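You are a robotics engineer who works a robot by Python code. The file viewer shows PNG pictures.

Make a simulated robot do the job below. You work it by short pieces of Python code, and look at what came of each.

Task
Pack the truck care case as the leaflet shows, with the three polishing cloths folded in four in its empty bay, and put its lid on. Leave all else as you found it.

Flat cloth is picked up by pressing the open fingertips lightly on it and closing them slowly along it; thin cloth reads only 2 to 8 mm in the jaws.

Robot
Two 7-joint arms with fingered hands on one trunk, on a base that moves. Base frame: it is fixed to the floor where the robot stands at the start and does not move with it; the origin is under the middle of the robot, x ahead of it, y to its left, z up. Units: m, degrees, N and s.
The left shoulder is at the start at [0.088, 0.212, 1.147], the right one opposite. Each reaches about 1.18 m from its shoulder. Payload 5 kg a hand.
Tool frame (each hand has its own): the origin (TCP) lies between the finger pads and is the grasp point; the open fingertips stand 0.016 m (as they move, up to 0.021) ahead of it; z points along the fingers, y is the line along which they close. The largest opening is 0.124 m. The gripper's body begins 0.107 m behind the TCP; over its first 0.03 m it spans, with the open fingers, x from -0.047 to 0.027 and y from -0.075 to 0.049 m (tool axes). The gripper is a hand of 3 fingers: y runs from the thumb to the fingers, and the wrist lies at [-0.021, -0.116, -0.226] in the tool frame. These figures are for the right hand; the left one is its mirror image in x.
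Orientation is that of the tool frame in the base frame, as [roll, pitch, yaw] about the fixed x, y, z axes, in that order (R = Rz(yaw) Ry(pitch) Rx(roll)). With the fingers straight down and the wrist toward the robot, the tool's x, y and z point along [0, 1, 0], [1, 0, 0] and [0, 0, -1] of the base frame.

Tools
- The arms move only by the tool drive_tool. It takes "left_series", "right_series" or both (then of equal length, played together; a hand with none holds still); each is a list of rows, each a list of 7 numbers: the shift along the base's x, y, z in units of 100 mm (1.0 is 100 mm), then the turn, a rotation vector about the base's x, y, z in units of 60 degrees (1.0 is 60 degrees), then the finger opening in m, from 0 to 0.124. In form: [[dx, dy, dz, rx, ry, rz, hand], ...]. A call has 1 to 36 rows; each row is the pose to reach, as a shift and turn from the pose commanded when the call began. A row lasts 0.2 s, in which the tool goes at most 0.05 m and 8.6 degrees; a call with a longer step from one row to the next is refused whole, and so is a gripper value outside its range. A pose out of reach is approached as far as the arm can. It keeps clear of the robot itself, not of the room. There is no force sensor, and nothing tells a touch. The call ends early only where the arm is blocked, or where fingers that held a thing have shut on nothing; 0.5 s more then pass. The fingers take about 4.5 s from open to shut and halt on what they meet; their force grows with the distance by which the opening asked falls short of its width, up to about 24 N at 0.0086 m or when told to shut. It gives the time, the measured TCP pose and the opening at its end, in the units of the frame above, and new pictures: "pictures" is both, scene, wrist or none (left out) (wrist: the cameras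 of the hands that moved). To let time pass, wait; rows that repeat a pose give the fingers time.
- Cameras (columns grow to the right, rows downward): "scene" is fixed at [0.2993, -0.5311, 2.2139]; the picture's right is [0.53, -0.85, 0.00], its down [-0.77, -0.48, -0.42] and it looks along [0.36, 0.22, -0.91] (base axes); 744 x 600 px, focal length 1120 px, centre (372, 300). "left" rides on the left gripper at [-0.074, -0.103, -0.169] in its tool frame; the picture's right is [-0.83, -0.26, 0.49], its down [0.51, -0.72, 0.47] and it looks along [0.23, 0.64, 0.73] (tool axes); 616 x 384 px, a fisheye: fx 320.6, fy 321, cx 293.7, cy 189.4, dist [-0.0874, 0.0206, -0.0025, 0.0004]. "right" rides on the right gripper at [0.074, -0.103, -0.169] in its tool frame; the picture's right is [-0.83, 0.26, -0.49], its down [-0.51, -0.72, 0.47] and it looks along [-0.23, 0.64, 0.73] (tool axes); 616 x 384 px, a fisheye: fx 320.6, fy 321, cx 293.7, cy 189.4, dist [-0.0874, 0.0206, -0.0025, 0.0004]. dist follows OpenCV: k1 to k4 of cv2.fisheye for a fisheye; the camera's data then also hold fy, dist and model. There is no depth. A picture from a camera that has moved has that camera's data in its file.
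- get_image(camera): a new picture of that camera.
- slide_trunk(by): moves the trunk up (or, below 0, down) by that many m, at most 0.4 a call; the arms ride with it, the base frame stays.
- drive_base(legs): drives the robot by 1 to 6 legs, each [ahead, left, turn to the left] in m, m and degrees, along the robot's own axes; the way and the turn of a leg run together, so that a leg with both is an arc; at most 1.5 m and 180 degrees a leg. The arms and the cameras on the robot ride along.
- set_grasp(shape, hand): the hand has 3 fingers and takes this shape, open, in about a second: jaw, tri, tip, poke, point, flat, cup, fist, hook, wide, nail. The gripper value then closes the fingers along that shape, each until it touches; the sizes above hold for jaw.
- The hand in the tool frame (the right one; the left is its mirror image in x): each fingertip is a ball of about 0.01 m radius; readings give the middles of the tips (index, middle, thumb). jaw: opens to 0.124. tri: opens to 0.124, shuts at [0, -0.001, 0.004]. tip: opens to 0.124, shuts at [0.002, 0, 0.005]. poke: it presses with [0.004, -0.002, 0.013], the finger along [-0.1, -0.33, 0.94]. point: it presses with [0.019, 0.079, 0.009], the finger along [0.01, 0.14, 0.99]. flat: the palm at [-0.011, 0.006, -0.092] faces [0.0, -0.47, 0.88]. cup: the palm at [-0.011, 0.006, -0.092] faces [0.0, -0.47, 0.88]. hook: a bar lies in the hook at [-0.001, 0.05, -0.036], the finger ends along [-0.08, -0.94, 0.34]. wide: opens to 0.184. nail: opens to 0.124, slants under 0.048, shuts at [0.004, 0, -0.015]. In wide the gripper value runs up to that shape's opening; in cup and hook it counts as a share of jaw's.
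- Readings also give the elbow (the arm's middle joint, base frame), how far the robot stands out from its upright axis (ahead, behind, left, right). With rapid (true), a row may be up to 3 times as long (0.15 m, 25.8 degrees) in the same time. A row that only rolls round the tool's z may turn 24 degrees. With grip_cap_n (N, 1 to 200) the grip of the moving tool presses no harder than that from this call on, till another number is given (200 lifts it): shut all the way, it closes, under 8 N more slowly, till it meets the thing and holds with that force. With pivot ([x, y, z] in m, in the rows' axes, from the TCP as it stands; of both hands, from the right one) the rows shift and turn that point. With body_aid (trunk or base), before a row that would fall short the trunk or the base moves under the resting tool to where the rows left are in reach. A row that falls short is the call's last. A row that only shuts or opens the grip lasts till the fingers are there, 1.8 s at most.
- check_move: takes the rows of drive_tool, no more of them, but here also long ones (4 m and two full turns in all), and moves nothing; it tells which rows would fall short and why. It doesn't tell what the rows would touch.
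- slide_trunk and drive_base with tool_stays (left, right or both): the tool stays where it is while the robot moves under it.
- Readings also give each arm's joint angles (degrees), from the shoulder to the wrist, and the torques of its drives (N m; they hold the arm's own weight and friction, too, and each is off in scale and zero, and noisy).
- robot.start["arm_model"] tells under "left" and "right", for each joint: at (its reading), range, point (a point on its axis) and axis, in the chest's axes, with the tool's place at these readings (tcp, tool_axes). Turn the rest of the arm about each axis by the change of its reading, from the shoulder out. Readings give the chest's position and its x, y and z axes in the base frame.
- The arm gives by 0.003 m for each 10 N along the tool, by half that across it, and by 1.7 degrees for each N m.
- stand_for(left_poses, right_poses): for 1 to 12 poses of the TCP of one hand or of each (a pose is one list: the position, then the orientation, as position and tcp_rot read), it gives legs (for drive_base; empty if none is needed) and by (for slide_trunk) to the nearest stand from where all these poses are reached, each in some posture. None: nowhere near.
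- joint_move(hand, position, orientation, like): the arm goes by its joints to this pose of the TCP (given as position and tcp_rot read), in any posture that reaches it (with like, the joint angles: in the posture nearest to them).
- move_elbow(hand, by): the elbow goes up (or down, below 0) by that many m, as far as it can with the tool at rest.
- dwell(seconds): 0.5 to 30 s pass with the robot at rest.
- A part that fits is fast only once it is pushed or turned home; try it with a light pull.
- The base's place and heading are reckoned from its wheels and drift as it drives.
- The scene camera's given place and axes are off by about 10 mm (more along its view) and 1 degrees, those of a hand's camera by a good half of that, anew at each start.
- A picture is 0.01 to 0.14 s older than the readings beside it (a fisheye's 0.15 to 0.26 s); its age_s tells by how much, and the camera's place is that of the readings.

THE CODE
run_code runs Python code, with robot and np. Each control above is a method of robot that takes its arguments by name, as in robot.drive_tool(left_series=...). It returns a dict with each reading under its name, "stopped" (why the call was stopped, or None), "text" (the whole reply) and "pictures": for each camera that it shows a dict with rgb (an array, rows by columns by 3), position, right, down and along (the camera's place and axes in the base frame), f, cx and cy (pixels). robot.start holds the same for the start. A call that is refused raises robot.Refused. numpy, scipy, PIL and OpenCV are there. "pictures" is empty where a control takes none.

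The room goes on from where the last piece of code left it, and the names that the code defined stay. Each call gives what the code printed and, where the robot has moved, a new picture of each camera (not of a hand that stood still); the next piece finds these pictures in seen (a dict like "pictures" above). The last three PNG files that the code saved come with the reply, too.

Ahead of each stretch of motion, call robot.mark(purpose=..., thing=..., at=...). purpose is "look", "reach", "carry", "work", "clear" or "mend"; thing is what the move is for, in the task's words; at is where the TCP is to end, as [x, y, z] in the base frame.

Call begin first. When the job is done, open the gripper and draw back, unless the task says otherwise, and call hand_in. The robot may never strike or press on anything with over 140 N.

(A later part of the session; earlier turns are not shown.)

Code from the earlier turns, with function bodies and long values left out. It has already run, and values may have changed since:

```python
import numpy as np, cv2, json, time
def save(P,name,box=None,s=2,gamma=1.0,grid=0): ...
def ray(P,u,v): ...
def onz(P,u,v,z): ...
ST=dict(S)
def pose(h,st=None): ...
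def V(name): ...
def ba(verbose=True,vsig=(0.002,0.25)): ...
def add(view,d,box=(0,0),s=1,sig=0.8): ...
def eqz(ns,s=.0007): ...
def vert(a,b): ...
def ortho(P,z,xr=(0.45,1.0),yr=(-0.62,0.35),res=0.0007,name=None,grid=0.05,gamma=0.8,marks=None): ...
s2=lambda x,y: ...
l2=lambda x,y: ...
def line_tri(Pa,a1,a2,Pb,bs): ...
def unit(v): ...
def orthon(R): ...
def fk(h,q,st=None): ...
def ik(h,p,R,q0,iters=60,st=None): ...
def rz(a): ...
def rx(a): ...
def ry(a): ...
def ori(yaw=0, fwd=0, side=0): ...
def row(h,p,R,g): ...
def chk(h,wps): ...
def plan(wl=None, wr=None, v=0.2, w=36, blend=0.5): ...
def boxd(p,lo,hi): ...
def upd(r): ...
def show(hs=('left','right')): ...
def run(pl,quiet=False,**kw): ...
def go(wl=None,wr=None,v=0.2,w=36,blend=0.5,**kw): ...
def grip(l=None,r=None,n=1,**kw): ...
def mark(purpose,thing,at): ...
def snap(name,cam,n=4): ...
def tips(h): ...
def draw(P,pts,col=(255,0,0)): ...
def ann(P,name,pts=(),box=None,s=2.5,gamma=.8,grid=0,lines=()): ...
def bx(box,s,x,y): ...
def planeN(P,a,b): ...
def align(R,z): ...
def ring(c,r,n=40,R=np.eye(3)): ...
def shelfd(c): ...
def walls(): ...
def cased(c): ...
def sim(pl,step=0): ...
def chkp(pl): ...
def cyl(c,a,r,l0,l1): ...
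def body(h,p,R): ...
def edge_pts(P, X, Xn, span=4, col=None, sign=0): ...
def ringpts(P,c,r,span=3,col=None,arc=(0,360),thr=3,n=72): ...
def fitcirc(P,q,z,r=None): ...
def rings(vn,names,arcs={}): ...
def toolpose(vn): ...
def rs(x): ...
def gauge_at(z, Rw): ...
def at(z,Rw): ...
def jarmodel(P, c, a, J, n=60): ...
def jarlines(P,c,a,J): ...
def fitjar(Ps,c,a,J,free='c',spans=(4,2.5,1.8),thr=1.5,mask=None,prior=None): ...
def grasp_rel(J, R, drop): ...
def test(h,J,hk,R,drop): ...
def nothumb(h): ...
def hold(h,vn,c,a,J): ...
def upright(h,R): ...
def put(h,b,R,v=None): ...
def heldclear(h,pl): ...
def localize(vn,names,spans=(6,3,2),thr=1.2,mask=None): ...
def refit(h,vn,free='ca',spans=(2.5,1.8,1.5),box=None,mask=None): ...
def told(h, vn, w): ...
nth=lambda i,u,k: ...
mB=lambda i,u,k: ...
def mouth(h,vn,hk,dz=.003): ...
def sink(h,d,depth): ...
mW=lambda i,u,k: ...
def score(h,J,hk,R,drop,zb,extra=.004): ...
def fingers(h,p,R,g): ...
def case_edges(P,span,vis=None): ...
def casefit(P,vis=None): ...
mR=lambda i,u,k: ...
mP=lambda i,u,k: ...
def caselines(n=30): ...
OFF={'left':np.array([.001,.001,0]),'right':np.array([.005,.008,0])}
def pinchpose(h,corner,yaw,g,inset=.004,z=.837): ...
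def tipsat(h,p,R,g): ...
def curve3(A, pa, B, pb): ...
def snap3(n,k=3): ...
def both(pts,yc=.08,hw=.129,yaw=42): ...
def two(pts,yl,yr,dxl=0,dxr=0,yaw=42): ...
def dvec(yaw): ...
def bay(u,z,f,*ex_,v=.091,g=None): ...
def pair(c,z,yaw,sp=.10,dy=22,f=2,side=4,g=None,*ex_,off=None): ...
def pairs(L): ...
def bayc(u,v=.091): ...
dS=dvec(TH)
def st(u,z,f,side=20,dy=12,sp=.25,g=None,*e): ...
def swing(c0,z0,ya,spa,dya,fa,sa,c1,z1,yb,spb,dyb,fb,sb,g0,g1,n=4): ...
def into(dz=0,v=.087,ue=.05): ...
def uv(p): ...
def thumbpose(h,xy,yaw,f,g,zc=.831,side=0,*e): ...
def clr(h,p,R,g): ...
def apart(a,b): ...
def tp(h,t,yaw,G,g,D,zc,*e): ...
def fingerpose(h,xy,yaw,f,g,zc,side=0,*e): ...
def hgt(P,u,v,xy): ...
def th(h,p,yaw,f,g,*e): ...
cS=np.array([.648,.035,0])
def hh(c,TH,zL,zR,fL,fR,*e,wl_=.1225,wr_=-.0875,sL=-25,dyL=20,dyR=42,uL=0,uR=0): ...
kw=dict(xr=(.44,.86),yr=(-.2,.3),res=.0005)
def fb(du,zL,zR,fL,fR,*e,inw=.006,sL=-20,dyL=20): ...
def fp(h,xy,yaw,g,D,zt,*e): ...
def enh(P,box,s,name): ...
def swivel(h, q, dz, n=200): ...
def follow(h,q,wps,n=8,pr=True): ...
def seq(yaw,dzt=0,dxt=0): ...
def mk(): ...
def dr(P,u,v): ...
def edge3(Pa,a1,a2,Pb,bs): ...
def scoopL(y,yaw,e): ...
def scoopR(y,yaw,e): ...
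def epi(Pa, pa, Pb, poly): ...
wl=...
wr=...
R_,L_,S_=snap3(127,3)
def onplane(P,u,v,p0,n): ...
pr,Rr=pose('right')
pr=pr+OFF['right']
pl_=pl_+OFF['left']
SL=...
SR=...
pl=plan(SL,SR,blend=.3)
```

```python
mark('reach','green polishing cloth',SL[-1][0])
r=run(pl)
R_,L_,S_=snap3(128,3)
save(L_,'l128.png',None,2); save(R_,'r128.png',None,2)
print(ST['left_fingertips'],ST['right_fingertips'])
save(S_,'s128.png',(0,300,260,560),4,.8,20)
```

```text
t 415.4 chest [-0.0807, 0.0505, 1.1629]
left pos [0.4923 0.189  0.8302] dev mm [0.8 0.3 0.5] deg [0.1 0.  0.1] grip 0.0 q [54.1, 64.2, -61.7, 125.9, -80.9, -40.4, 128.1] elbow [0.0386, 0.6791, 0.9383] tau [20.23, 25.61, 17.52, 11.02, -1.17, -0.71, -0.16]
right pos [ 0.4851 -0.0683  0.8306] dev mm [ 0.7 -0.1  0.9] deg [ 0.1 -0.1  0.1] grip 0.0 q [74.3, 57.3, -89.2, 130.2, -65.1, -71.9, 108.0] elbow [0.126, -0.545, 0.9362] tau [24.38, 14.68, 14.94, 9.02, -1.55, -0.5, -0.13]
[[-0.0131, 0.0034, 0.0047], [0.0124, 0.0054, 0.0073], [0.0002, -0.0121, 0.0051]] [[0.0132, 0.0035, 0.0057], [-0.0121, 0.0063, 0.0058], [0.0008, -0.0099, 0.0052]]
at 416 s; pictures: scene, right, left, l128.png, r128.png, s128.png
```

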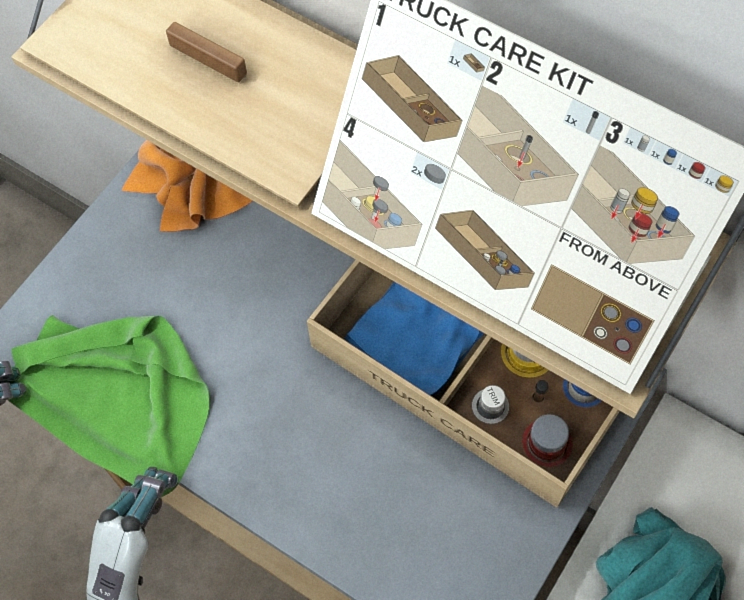

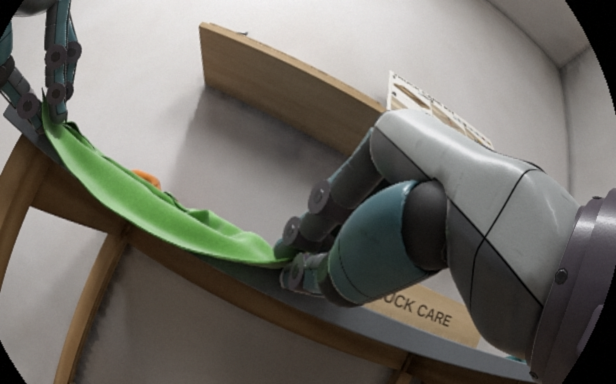

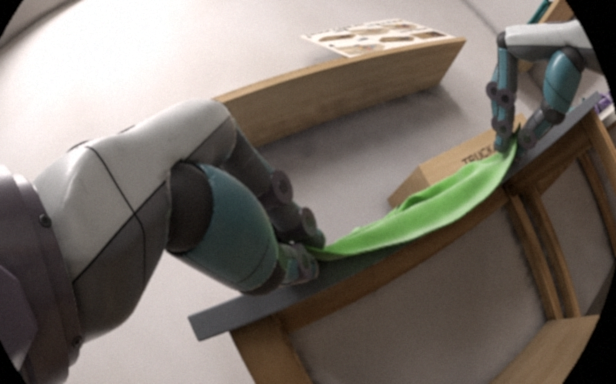

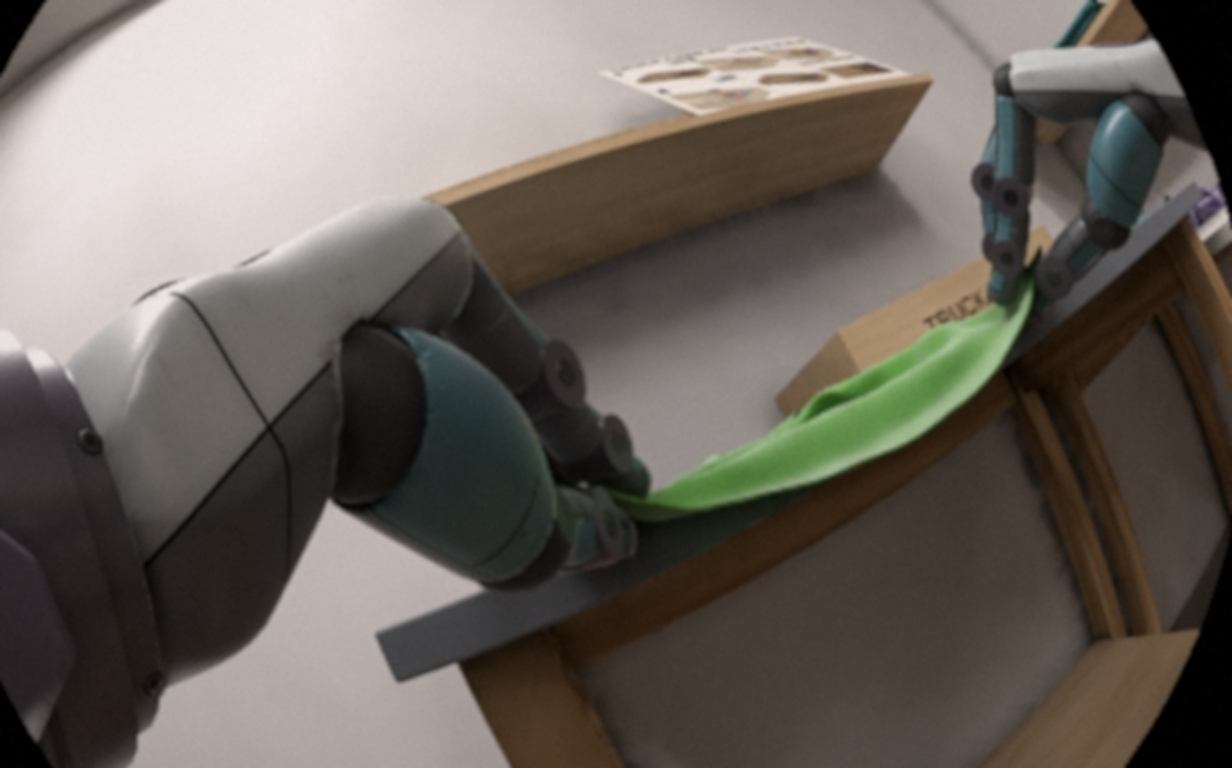

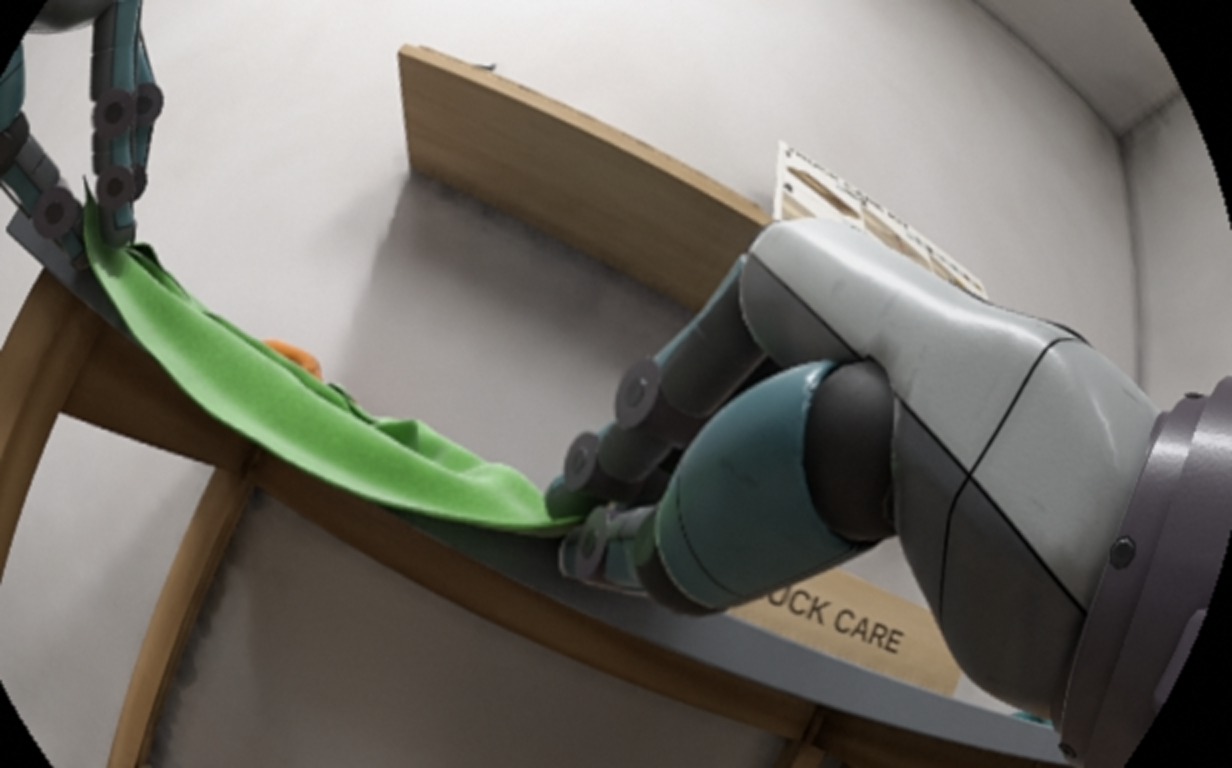

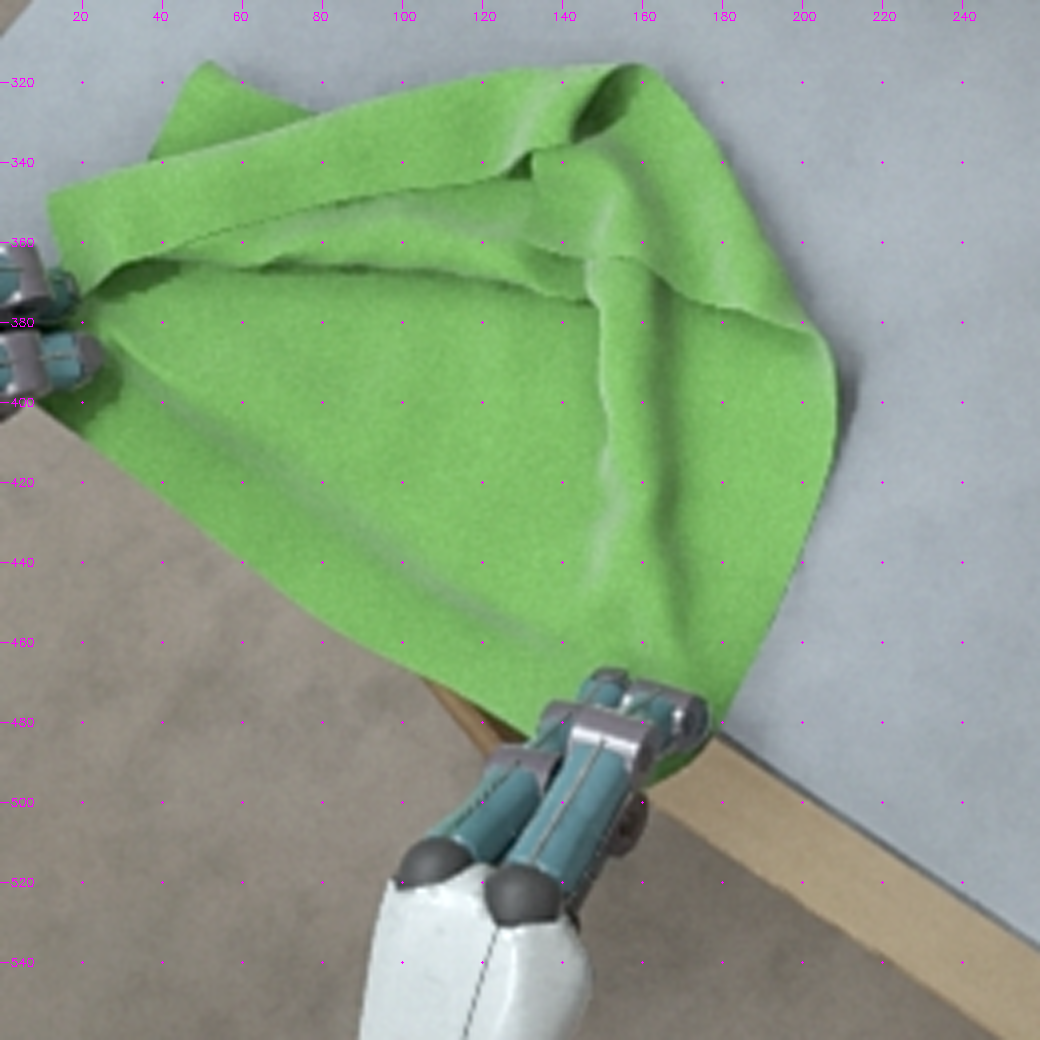

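```python
def hs(c,TH,z,f,*e,hw=.127,dyL=20,dyR=14,sL=-22,sR=12,g=0,fR=None,uL=0,uR=0,dzL=0):
    d=np.array([np.cos(np.radians(TH)),np.sin(np.radians(TH)),0]); n=np.array([-d[1],d[0],0])
    C_=np.array([c[0],c[1],z])
    return ((C_+n*hw+d*uL+[0,0,dzL]-OFF['left'],ori(TH-dyL,f,sL),g)+e,(C_-n*hw+d*uR-OFF['right'],ori(TH+dyR,f if fR is None else fR,sR),g)+e)
print(ori(0,0,-22)[:,2],ori(0,30,-22)[:,2],cS,dS)
W=[hs((.495,.066),-1.8,.885,52,.14,hw=.126,dyL=25,dyR=12,sL=-4,sR=2),hs((.495,.075),-1,.99,25,.18,dyL=22,sL=-14,sR=8),hs((.47,.09),0,1.085,6,.18),hs((.452,.095),0,1.115,2,.12)]
wl=[w[0] for w in W]; wr=[w[1] for w in W]
pl=plan(wl,wr); sim(pl,3)
```

```text
[ 0.     -0.3746 -0.9272] [ 0.4636 -0.3746 -0.803 ] [0.648 0.035 0.   ] [ 0.8192 -0.5736  0.    ]
left 0 [0.492 0.189 0.834] [ 55.  65. -61. 127. -79. -40. 127.] elbow [0.04 0.68 0.94] wrist [0.279 0.327 0.824] shelf 0.384 case 0.439 fing 0.382
left 3 [0.497 0.191 0.881] [ 65.  70. -62. 134. -44. -32. 107.] elbow [0.05 0.7  1.  ] wrist [0.292 0.335 0.923] shelf 0.334 case 0.429 fing 0.380
left 6 [0.497 0.197 0.948] [ 94.  75. -73. 137.  14. -32.  76.] elbow [0.08 0.71 1.08] wrist [0.319 0.343 1.056] shelf 0.277 case 0.431 fing 0.386
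left 9 [0.487 0.206 1.023] [115.  74. -77. 134.  65. -43.  52.] elbow [0.1  0.71 1.14] wrist [0.355 0.351 1.185] shelf 0.238 case 0.455 fing 0.414
left 12 [0.46  0.218 1.099] [125.  71. -73. 128.  91. -60.  47.] elbow [0.12 0.7  1.17] wrist [0.373 0.361 1.291] shelf 0.238 case 0.500 fing 0.465
left 14 [0.451 0.221 1.115] [127.  71. -72. 127.  95. -64.  47.] elbow [0.12 0.7  1.18] wrist [0.371 0.361 1.312] shelf 0.245 case 0.512 fing 0.478
left 15 rows; clear shelf 0.234 case 0.428 fingers-case 0.380 table 0.065; ik err 0.0001; max dq 20 [127.  71. -72. 127.  95. -64.  47.]
right 0 [ 0.485 -0.068  0.834] [ 75.  58. -89. 131. -63. -72. 107.] elbow [ 0.13 -0.55  0.94] wrist [ 0.239 -0.134  0.824] shelf 0.389 case 0.299 fing 0.244
right 3 [ 0.49  -0.067  0.881] [ 83.  61. -85. 139. -38. -67.  97.] elbow [ 0.14 -0.56  0.99] wrist [ 0.25  -0.14   0.924] shelf 0.340 case 0.284 fing 0.237
right 6 [ 0.492 -0.062  0.948] [ 92.  63. -72. 142.   7. -62.  80.] elbow [ 0.15 -0.57  1.03] wrist [ 0.295 -0.153  1.059] shelf 0.280 case 0.281 fing 0.239
right 9 [ 0.485 -0.054  1.023] [108.  61. -66. 139.  47. -70.  69.] elbow [ 0.19 -0.56  1.1 ] wrist [ 0.323 -0.151  1.194] shelf 0.238 case 0.306 fing 0.269
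right 12 [ 0.461 -0.042  1.099] [119.  55. -62. 132.  73. -81.  65.] elbow [ 0.23 -0.54  1.15] wrist [ 0.35  -0.139  1.306] shelf 0.235 case 0.360 fing 0.329
right 14 [ 0.452 -0.039  1.115] [121.  54. -61. 131.  77. -84.  65.] elbow [ 0.24 -0.53  1.16] wrist [ 0.349 -0.135  1.327] shelf 0.242 case 0.375 fing 0.345
right 15 rows; clear shelf 0.231 case 0.280 fingers-case 0.236 table 0.076; ik err 0.0127; max dq 17 [121.  54. -61. 131.  77. -84.  65.]
 hands apart: min 0.204 at row 0, end 0.209
at 416 s; pictures: none, as the robot has not moved
```

```python
W=[hs((.51,.066),-1.8,.885,52,.14,hw=.126,dyL=25,dyR=17,sL=-4,sR=2),hs((.528,.072),-1,.985,25,.18,dyL=22,dyR=22,sL=-14,sR=8),hs((.49,.088),0,1.085,6,.18,dyR=21),hs((.455,.095),0,1.118,2,.12,dyR=20)]
wl=[w[0] for w in W]; wr=[w[1] for w in W]
pl=plan(wl,wr); sim(pl,2); print(chkp(pl))
```

```text
left 0 [0.493 0.189 0.833] [ 55.  65. -61. 126. -79. -40. 127.] elbow [0.04 0.68 0.94] wrist [0.28  0.327 0.823] shelf 0.384 case 0.438 fing 0.381
left 2 [0.503 0.19  0.859] [ 60.  67. -61. 130. -61. -34. 117.] elbow [0.05 0.69 0.97] wrist [0.293 0.332 0.878] shelf 0.350 case 0.427 fing 0.375
left 4 [0.514 0.192 0.895] [ 73.  71. -65. 133. -30. -30. 100.] elbow [0.07 0.7  1.02] wrist [0.313 0.337 0.953] shelf 0.307 case 0.417 fing 0.369
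left 6 [0.521 0.195 0.937] [ 93.  73. -75. 134.   8. -30.  80.] elbow [0.09 0.71 1.07] wrist [0.339 0.341 1.038] shelf 0.264 case 0.414 fing 0.369
left 8 [0.525 0.198 0.981] [111.  72. -82. 132.  44. -35.  60.] elbow [0.12 0.71 1.12] wrist [0.37  0.344 1.121] shelf 0.226 case 0.419 fing 0.376
left 10 [0.508 0.206 1.037] [122.  71. -81. 129.  73. -45.  49.] elbow [0.12 0.7  1.15] wrist [0.386 0.351 1.207] shelf 0.210 case 0.447 fing 0.406
left 12 [0.482 0.215 1.089] [128.  71. -79. 126.  89. -56.  46.] elbow [0.13 0.7  1.18] wrist [0.39  0.358 1.278] shelf 0.219 case 0.483 fing 0.446
left 14 [0.457 0.22  1.115] [131.  71. -77. 127.  95. -62.  46.] elbow [0.12 0.7  1.19] wrist [0.376 0.361 1.311] shelf 0.239 case 0.509 fing 0.474
left 15 [0.454 0.221 1.118] [132.  71. -77. 127.  96. -62.  47.] elbow [0.12 0.7  1.19] wrist [0.374 0.361 1.315] shelf 0.242 case 0.512 fing 0.478
left 16 rows; clear shelf 0.210 case 0.414 fingers-case 0.368 table 0.064; ik err 0.0002; max dq 19 [132.  71. -77. 127.  96. -62.  47.]
right 0 [ 0.486 -0.068  0.833] [ 75.  58. -89. 131. -63. -71. 107.] elbow [ 0.13 -0.55  0.94] wrist [ 0.24  -0.135  0.823] shelf 0.389 case 0.298 fing 0.243
right 2 [ 0.496 -0.068  0.859] [ 80.  61. -87. 135. -51. -65. 104.] elbow [ 0.13 -0.56  0.97] wrist [ 0.255 -0.148  0.878] shelf 0.355 case 0.281 fing 0.232
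right 4 [ 0.507 -0.067  0.895] [ 89.  64. -85. 138. -29. -57.  97.] elbow [ 0.13 -0.58  1.02] wrist [ 0.28  -0.163  0.955] shelf 0.310 case 0.263 fing 0.219
right 6 [ 0.516 -0.065  0.937] [101.  66. -84. 139.   1. -51.  85.] elbow [ 0.15 -0.58  1.07] wrist [ 0.312 -0.174  1.042] shelf 0.265 case 0.255 fing 0.213
right 8 [ 0.521 -0.062  0.981] [115.  65. -85. 136.  32. -49.  71.] elbow [ 0.16 -0.58  1.12] wrist [ 0.35  -0.18   1.127] shelf 0.226 case 0.259 fing 0.219
right 10 [ 0.507 -0.054  1.037] [126.  63. -84. 132.  60. -56.  61.] elbow [ 0.19 -0.57  1.17] wrist [ 0.371 -0.171  1.217] shelf 0.207 case 0.293 fing 0.255
right 12 [ 0.483 -0.045  1.089] [134.  59. -82. 129.  78. -65.  58.] elbow [ 0.2  -0.56  1.21] wrist [ 0.378 -0.157  1.292] shelf 0.214 case 0.338 fing 0.304
right 14 [ 0.458 -0.04   1.115] [137.  58. -81. 129.  84. -69.  59.] elbow [ 0.21 -0.55  1.23] wrist [ 0.364 -0.147  1.326] shelf 0.235 case 0.371 fing 0.340
right 15 [ 0.455 -0.039  1.118] [137.  58. -80. 129.  84. -70.  59.] elbow [ 0.21 -0.55  1.23] wrist [ 0.362 -0.145  1.33 ] shelf 0.238 case 0.375 fing 0.344
right 16 rows; clear shelf 0.207 case 0.254 fingers-case 0.213 table 0.075; ik err 0.0002; max dq 16 [137.  58. -80. 129.  84. -70.  59.]
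 hands apart: min 0.205 at row 0, end 0.208
every row is in reach
left 
None
at 418 s; pictures: scene
```

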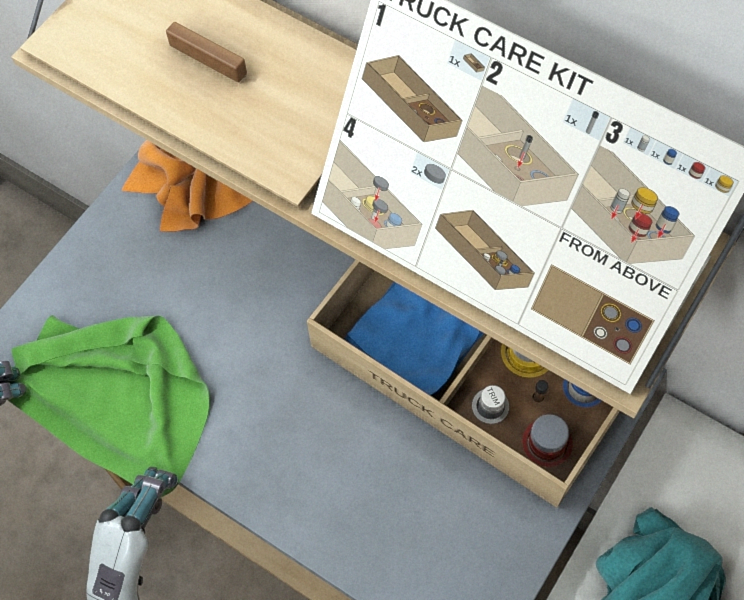

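```python
mark('work','green polishing cloth',wl[-1][0])
r=run(pl)
R_,L_,S_=snap3(129,3)
save(L_,'l129.png',None,2); save(R_,'r129.png',None,2)
print(ST['left_fingertips'],ST['right_fingertips'])
```

```text
t 421.5 chest [-0.0806, 0.0505, 1.1612]
left pos [0.4535 0.2208 1.1178] dev mm [-0.5 -0.2 -0.2] deg [-0.2 -0.3  0. ] grip 0.0 q [125.1, 70.5, -69.0, 126.9, 94.5, -64.6, 46.8] elbow [0.128, 0.702, 1.17] tau [23.77, 0.52, 20.6, -4.37, -0.47, 1.05, -0.34]
right pos [ 0.4549 -0.0396  1.1188] dev mm [ 0.1 -0.3  0.8] deg [ 0.1 -0.1 -0.1] grip 0.0 q [137.1, 57.8, -80.0, 128.9, 84.3, -70.3, 59.4] elbow [0.2089, -0.5481, 1.226] tau [32.13, -2.32, 19.4, -6.01, -0.81, 0.92, -0.36]
[[-0.0141, 0.0034, 0.0044], [0.0101, 0.0042, 0.0067], [-0.0006, -0.0123, 0.0063]] [[0.0118, 0.0035, 0.0047], [-0.0132, 0.0061, 0.006], [0.0008, -0.0099, 0.0052]]
at 422 s; pictures: scene, right, left, l129.png, r129.png
```

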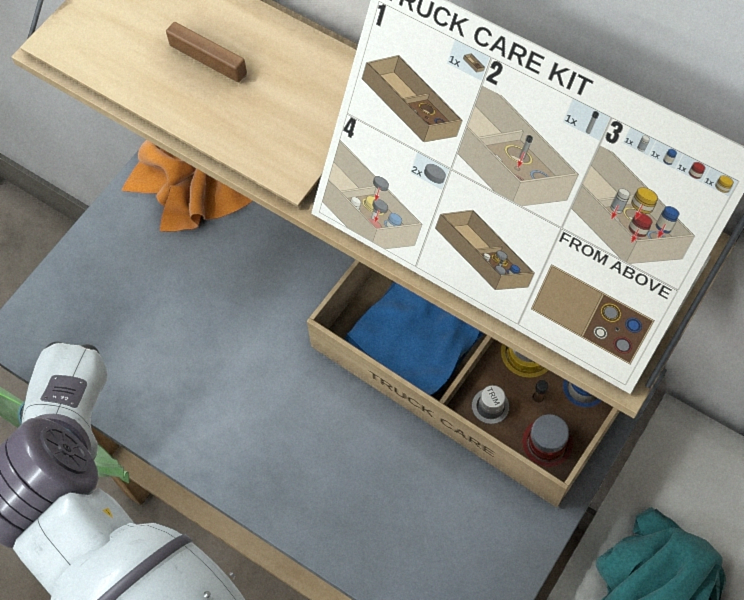

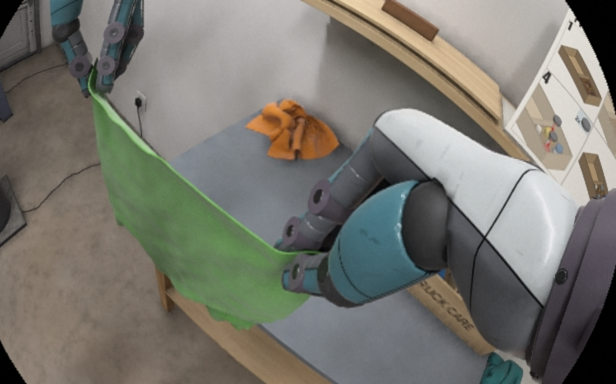

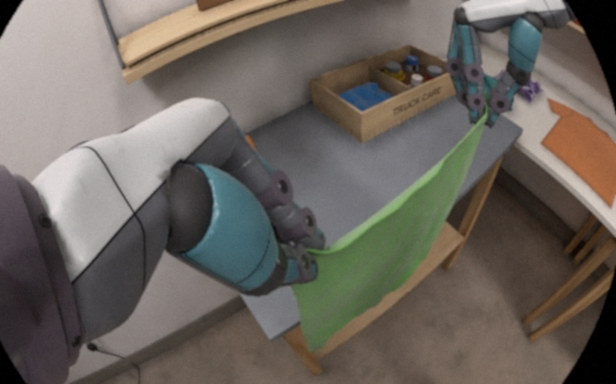

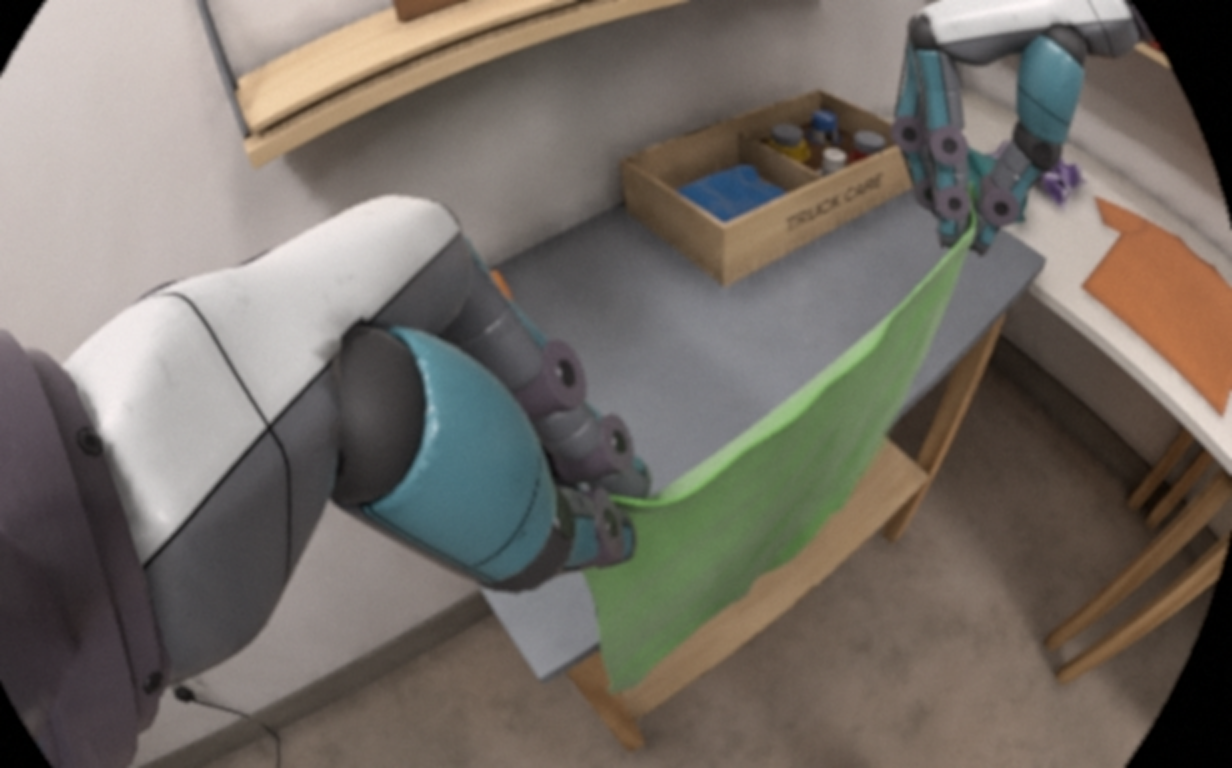

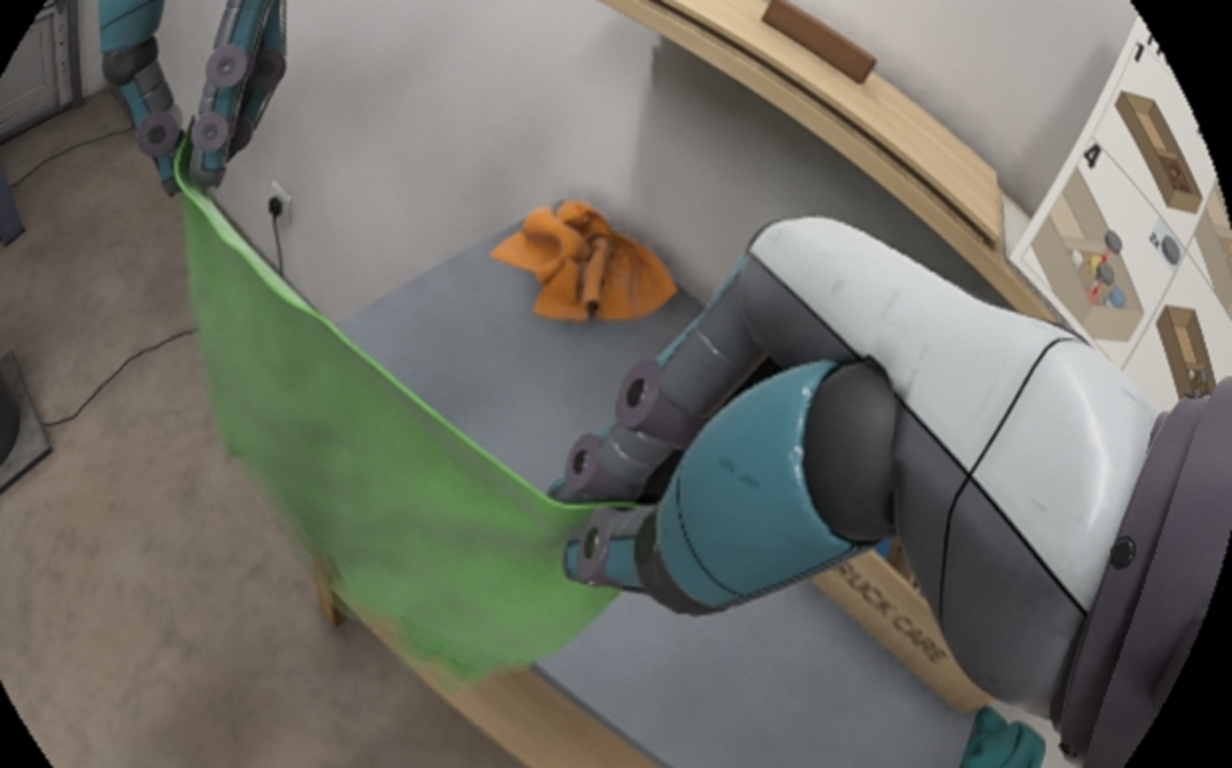

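```python
cS=np.array([.652,.033,0])
cE=cS+dS*.085
W=[hs((.455,.10),-4,1.02,2,.16,dyR=22),hs((.545,.10),-22,1.0,8,.16,dyR=26,fR=4),hs((.627,.050),-33,.975,19,.14,dyR=26,fR=12),hs(cE,-34,.955,28,.10,dyR=24,fR=20)]
wl=[w[0] for w in W]; wr=[w[1] for w in W]
pl=plan(wl,wr); sim(pl,3); print(chkp(pl))
```

```text
left 0 [0.455 0.221 1.112] [125.  71. -69. 127.  94. -64.  46.] elbow [0.13 0.7  1.17] wrist [0.376 0.362 1.309] shelf 0.242 case 0.509 fing 0.475
left 3 [0.465 0.225 1.038] [118.  72. -73. 127.  91. -57.  40.] elbow [0.12 0.71 1.15] wrist [0.394 0.37  1.235] shelf 0.240 case 0.469 fing 0.443
left 6 [0.537 0.221 1.008] [114.  65. -73. 114. 100. -53.  17.] elbow [0.17 0.68 1.13] wrist [0.486 0.383 1.197] shelf 0.179 case 0.418 fing 0.393
left 9 [0.618 0.201 0.994] [111.  56. -71.  98. 111. -54.  -5.] elbow [0.23 0.64 1.1 ] wrist [0.584 0.382 1.169] shelf 0.116 case 0.370 fing 0.340
left 12 [0.684 0.162 0.978] [107.  46. -68.  85. 117. -54. -22.] elbow [0.28 0.58 1.07] wrist [0.659 0.361 1.134] shelf 0.077 case 0.321 fing 0.282
left 15 [0.734 0.128 0.967] [106.  39. -65.  74. 120. -54. -31.] elbow [0.32 0.54 1.05] wrist [0.708 0.339 1.108] shelf 0.044 case 0.289 fing 0.240
left 18 [0.779 0.097 0.958] [105.  32. -63.  64. 122. -54. -39.] elbow [0.34 0.49 1.03] wrist [0.749 0.315 1.085] shelf 0.032 case 0.262 fing 0.209
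left 20 [0.792 0.089 0.955] [105.  30. -62.  61. 123. -55. -41.] elbow [0.35 0.47 1.03] wrist [0.76  0.309 1.078] shelf 0.034 case 0.254 fing 0.200
left 21 rows; clear shelf 0.032 case 0.254 fingers-case 0.200 table 0.164; ik err 0.0000; max dq 9 [105.  30. -62.  61. 123. -55. -41.]
right 0 [ 0.454 -0.039  1.112] [137.  58. -80. 129.  84. -70.  60.] elbow [ 0.21 -0.55  1.22] wrist [ 0.361 -0.145  1.324] shelf 0.239 case 0.371 fing 0.341
right 3 [ 0.449 -0.035  1.038] [131.  59. -84. 134.  73. -67.  66.] elbow [ 0.21 -0.55  1.19] wrist [ 0.352 -0.137  1.25 ] shelf 0.252 case 0.326 fing 0.306
right 6 [ 0.476 -0.029  1.008] [129.  56. -87. 133.  64. -69.  76.] elbow [ 0.23 -0.54  1.18] wrist [ 0.362 -0.117  1.218] shelf 0.238 case 0.292 fing 0.271
right 9 [ 0.513 -0.035  0.994] [127.  54. -88. 131.  55. -73.  85.] elbow [ 0.24 -0.53  1.18] wrist [ 0.376 -0.105  1.196] shelf 0.214 case 0.259 fing 0.235
right 12 [ 0.552 -0.06   0.978] [125.  54. -90. 130.  45. -74.  91.] elbow [ 0.24 -0.53  1.16] wrist [ 0.391 -0.112  1.167] shelf 0.192 case 0.221 fing 0.191
right 15 [ 0.595 -0.09   0.967] [123.  56. -91. 126.  38. -71.  91.] elbow [ 0.24 -0.54  1.15] wrist [ 0.419 -0.133  1.145] shelf 0.166 case 0.183 fing 0.143
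right 18 [ 0.639 -0.12   0.958] [122.  56. -92. 121.  33. -66.  90.] elbow [ 0.23 -0.54  1.14] wrist [ 0.45  -0.157  1.124] shelf 0.144 case 0.149 fing 0.098
right 20 [ 0.65  -0.128  0.955] [121.  57. -92. 120.  32. -65.  90.] elbow [ 0.23 -0.54  1.14] wrist [ 0.459 -0.163  1.118] shelf 0.139 case 0.141 fing 0.086
right 21 rows; clear shelf 0.139 case 0.141 fingers-case 0.086 table 0.179; ik err 0.0002; max dq 4 [121.  57. -92. 120.  32. -65.  90.]
 hands apart: min 0.204 at row 6, end 0.209
every row is in reach
left 
None
at 424 s; pictures: scene
```

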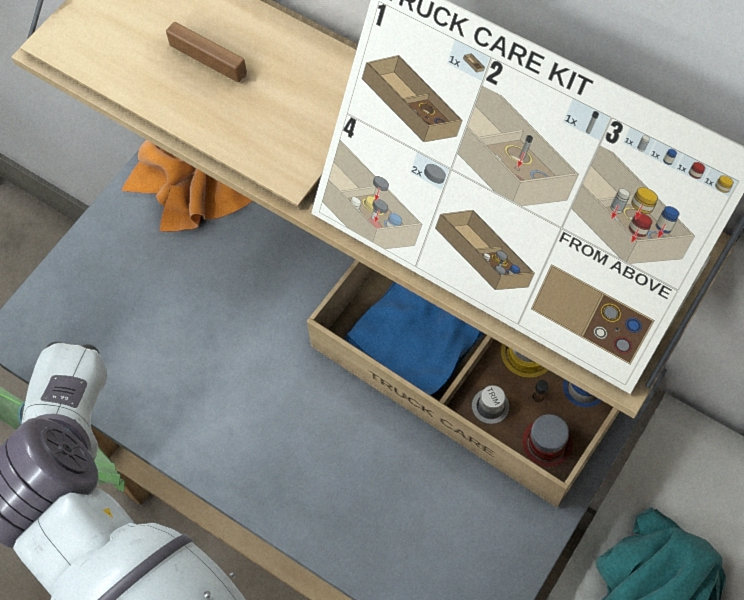

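```python
W=[hs((.455,.10),-4,1.02,2,.16,dyR=22),hs((.545,.10),-22,1.0,10,.16,dyR=26,fR=4),hs((.627,.050),-33,.975,22,.14,dyR=26,fR=12),hs(cE,-34,.955,31,.10,dyR=24,fR=20)]
wl=[w[0] for w in W]; wr=[w[1] for w in W]
pl=plan(wl,wr); sim(pl,0)
mark('work','green polishing cloth',wl[-1][0])
r=run(pl)
R_,L_,S_=snap3(130,3)
ortho(S_,.8215,name='o130.png',**kw)
save(L_,'l130.png',None,2); save(R_,'r130.png',None,2)
```

```text
left 21 rows; clear shelf 0.044 case 0.257 fingers-case 0.201 table 0.160; ik err 0.0001; max dq 9 [103.  30. -61.  62. 125. -53. -44.]
right 21 rows; clear shelf 0.139 case 0.141 fingers-case 0.086 table 0.179; ik err 0.0002; max dq 4 [121.  57. -92. 120.  32. -65.  90.]
 hands apart: min 0.204 at row 6, end 0.209
t 428.9 chest [-0.0809, 0.0504, 1.163]
left pos [0.7914 0.0887 0.9552] dev mm [-0.2  0.2  0.2] deg [-0.2  0.2 -0. ] grip 0.0 q [102.6, 30.0, -59.9, 61.7, 124.5, -53.8, -44.1] elbow [0.3471, 0.4731, 1.02] tau [45.42, 5.51, 21.12, 6.51, 1.1, 0.95, -0.3]
right pos [ 0.65   -0.1282  0.9554] dev mm [-0.4  0.2  0.4] deg [-0.   0.2  0.1] grip 0.0 q [121.2, 56.4, -92.4, 119.8, 31.8, -65.1, 89.9] elbow [0.229, -0.5408, 1.143] tau [37.72, 1.6, 23.03, -0.65, -1.43, 0.66, -0.15]
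at 429 s; pictures: scene, right, left, o130.png, l130.png, r130.png
```

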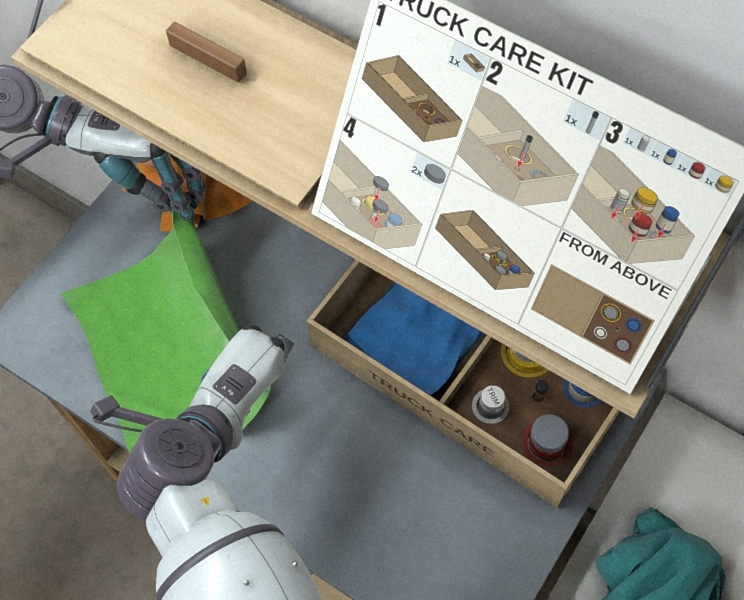

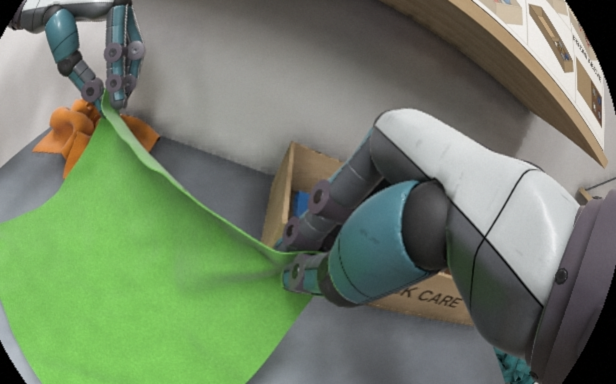

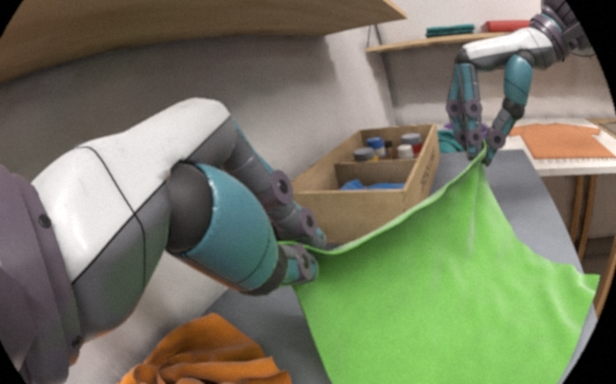

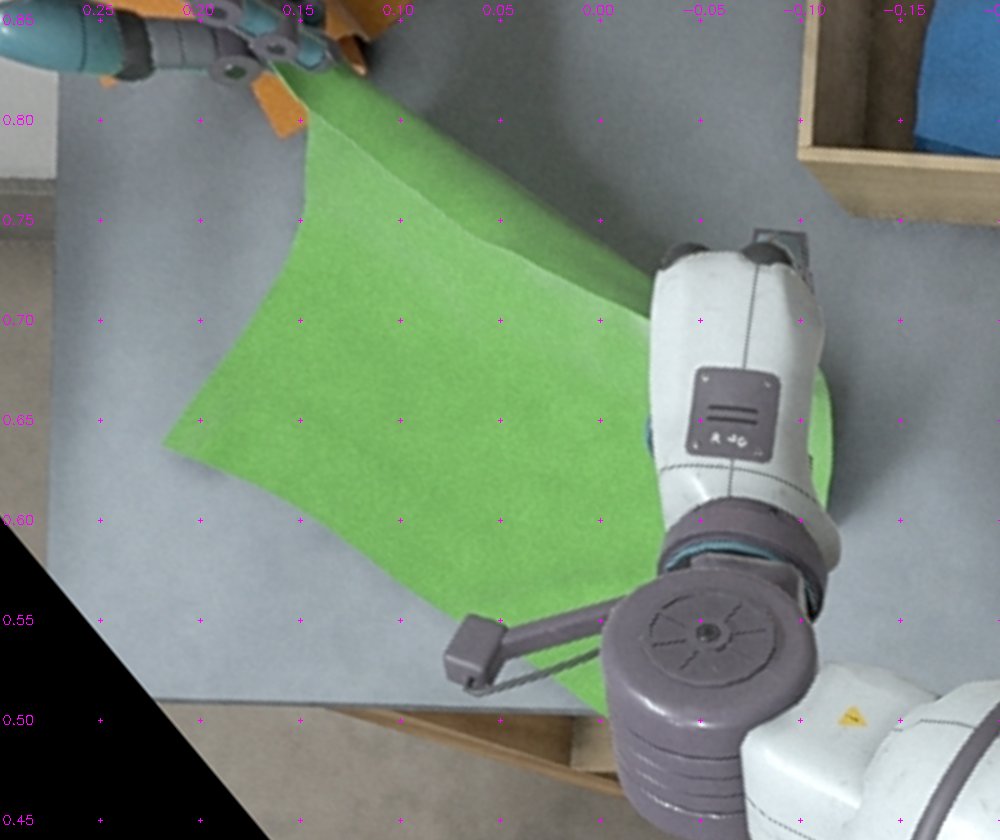

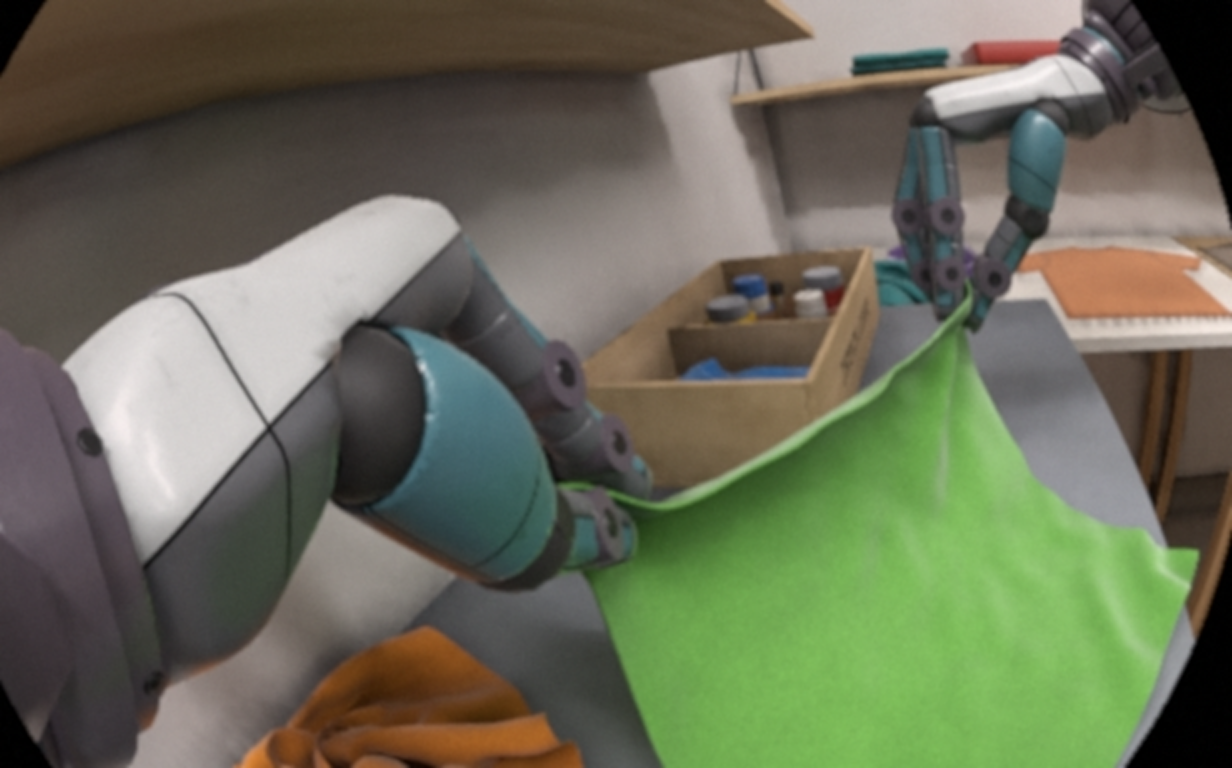

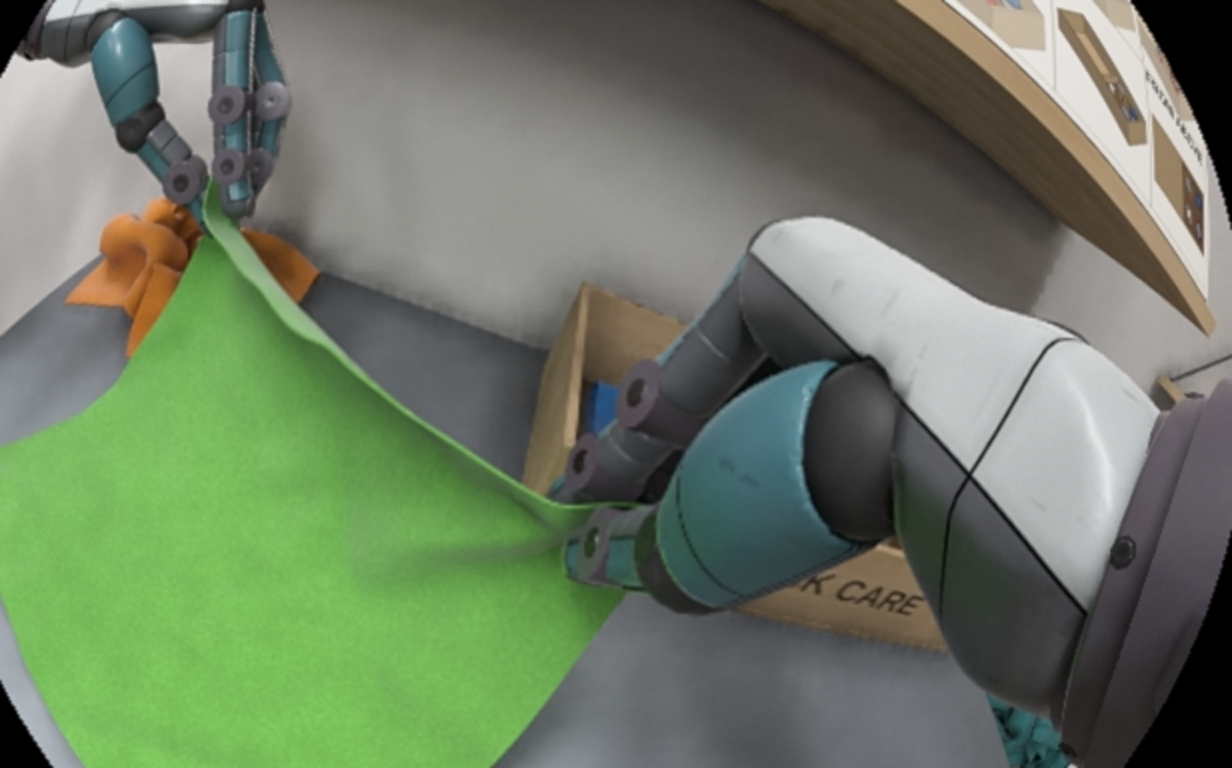

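```python
cl=onz(S_,63,295,.8225); print('left',cl)
for z in (.8225,.818,.814): print('right',onz(L_,598.5,275,z))
print('edge pts S',[np.round(onz(S_,*p,.8215),3) for p in [(80,325),(92,355),(104,392),(128,448)]])
print('left side',[np.round(onz(S_,*p,.8215),3) for p in [(90,285),(115,273),(135,263)]])
print('right side L',[np.round(onz(L_,*p,.8225),3) for p in [(585,274),(572,265),(550,261),(532,253)]])
print('near edge L',[np.round(onz(L_,*p,.8215),3) for p in [(593,300),(578,335),(560,380)]])
save(L_,'l130z.png',(480,200,616,340),7,.8,10)
```

```text
left [0.6373 0.2141 0.8225]
right [ 0.4861 -0.0325  0.8225]
right [ 0.4824 -0.0376  0.818 ]
right [ 0.4792 -0.0421  0.814 ]
edge pts S [array([0.613, 0.166, 0.821]), array([0.586, 0.124, 0.821]), array([0.552, 0.076, 0.821]), array([0.506, 0.001, 0.821])]
left side [array([0.67 , 0.192, 0.821]), array([0.703, 0.173, 0.821]), array([0.73 , 0.158, 0.821])]
right side L [array([ 0.507, -0.038,  0.822]), array([ 0.522, -0.058,  0.822]), array([ 0.554, -0.071,  0.822]), array([ 0.578, -0.092,  0.822])]
near edge L [array([0.508, 0.006, 0.822]), array([0.54 , 0.052, 0.822]), array([0.568, 0.101, 0.822])]
at 429 s; pictures: l130z.png
```

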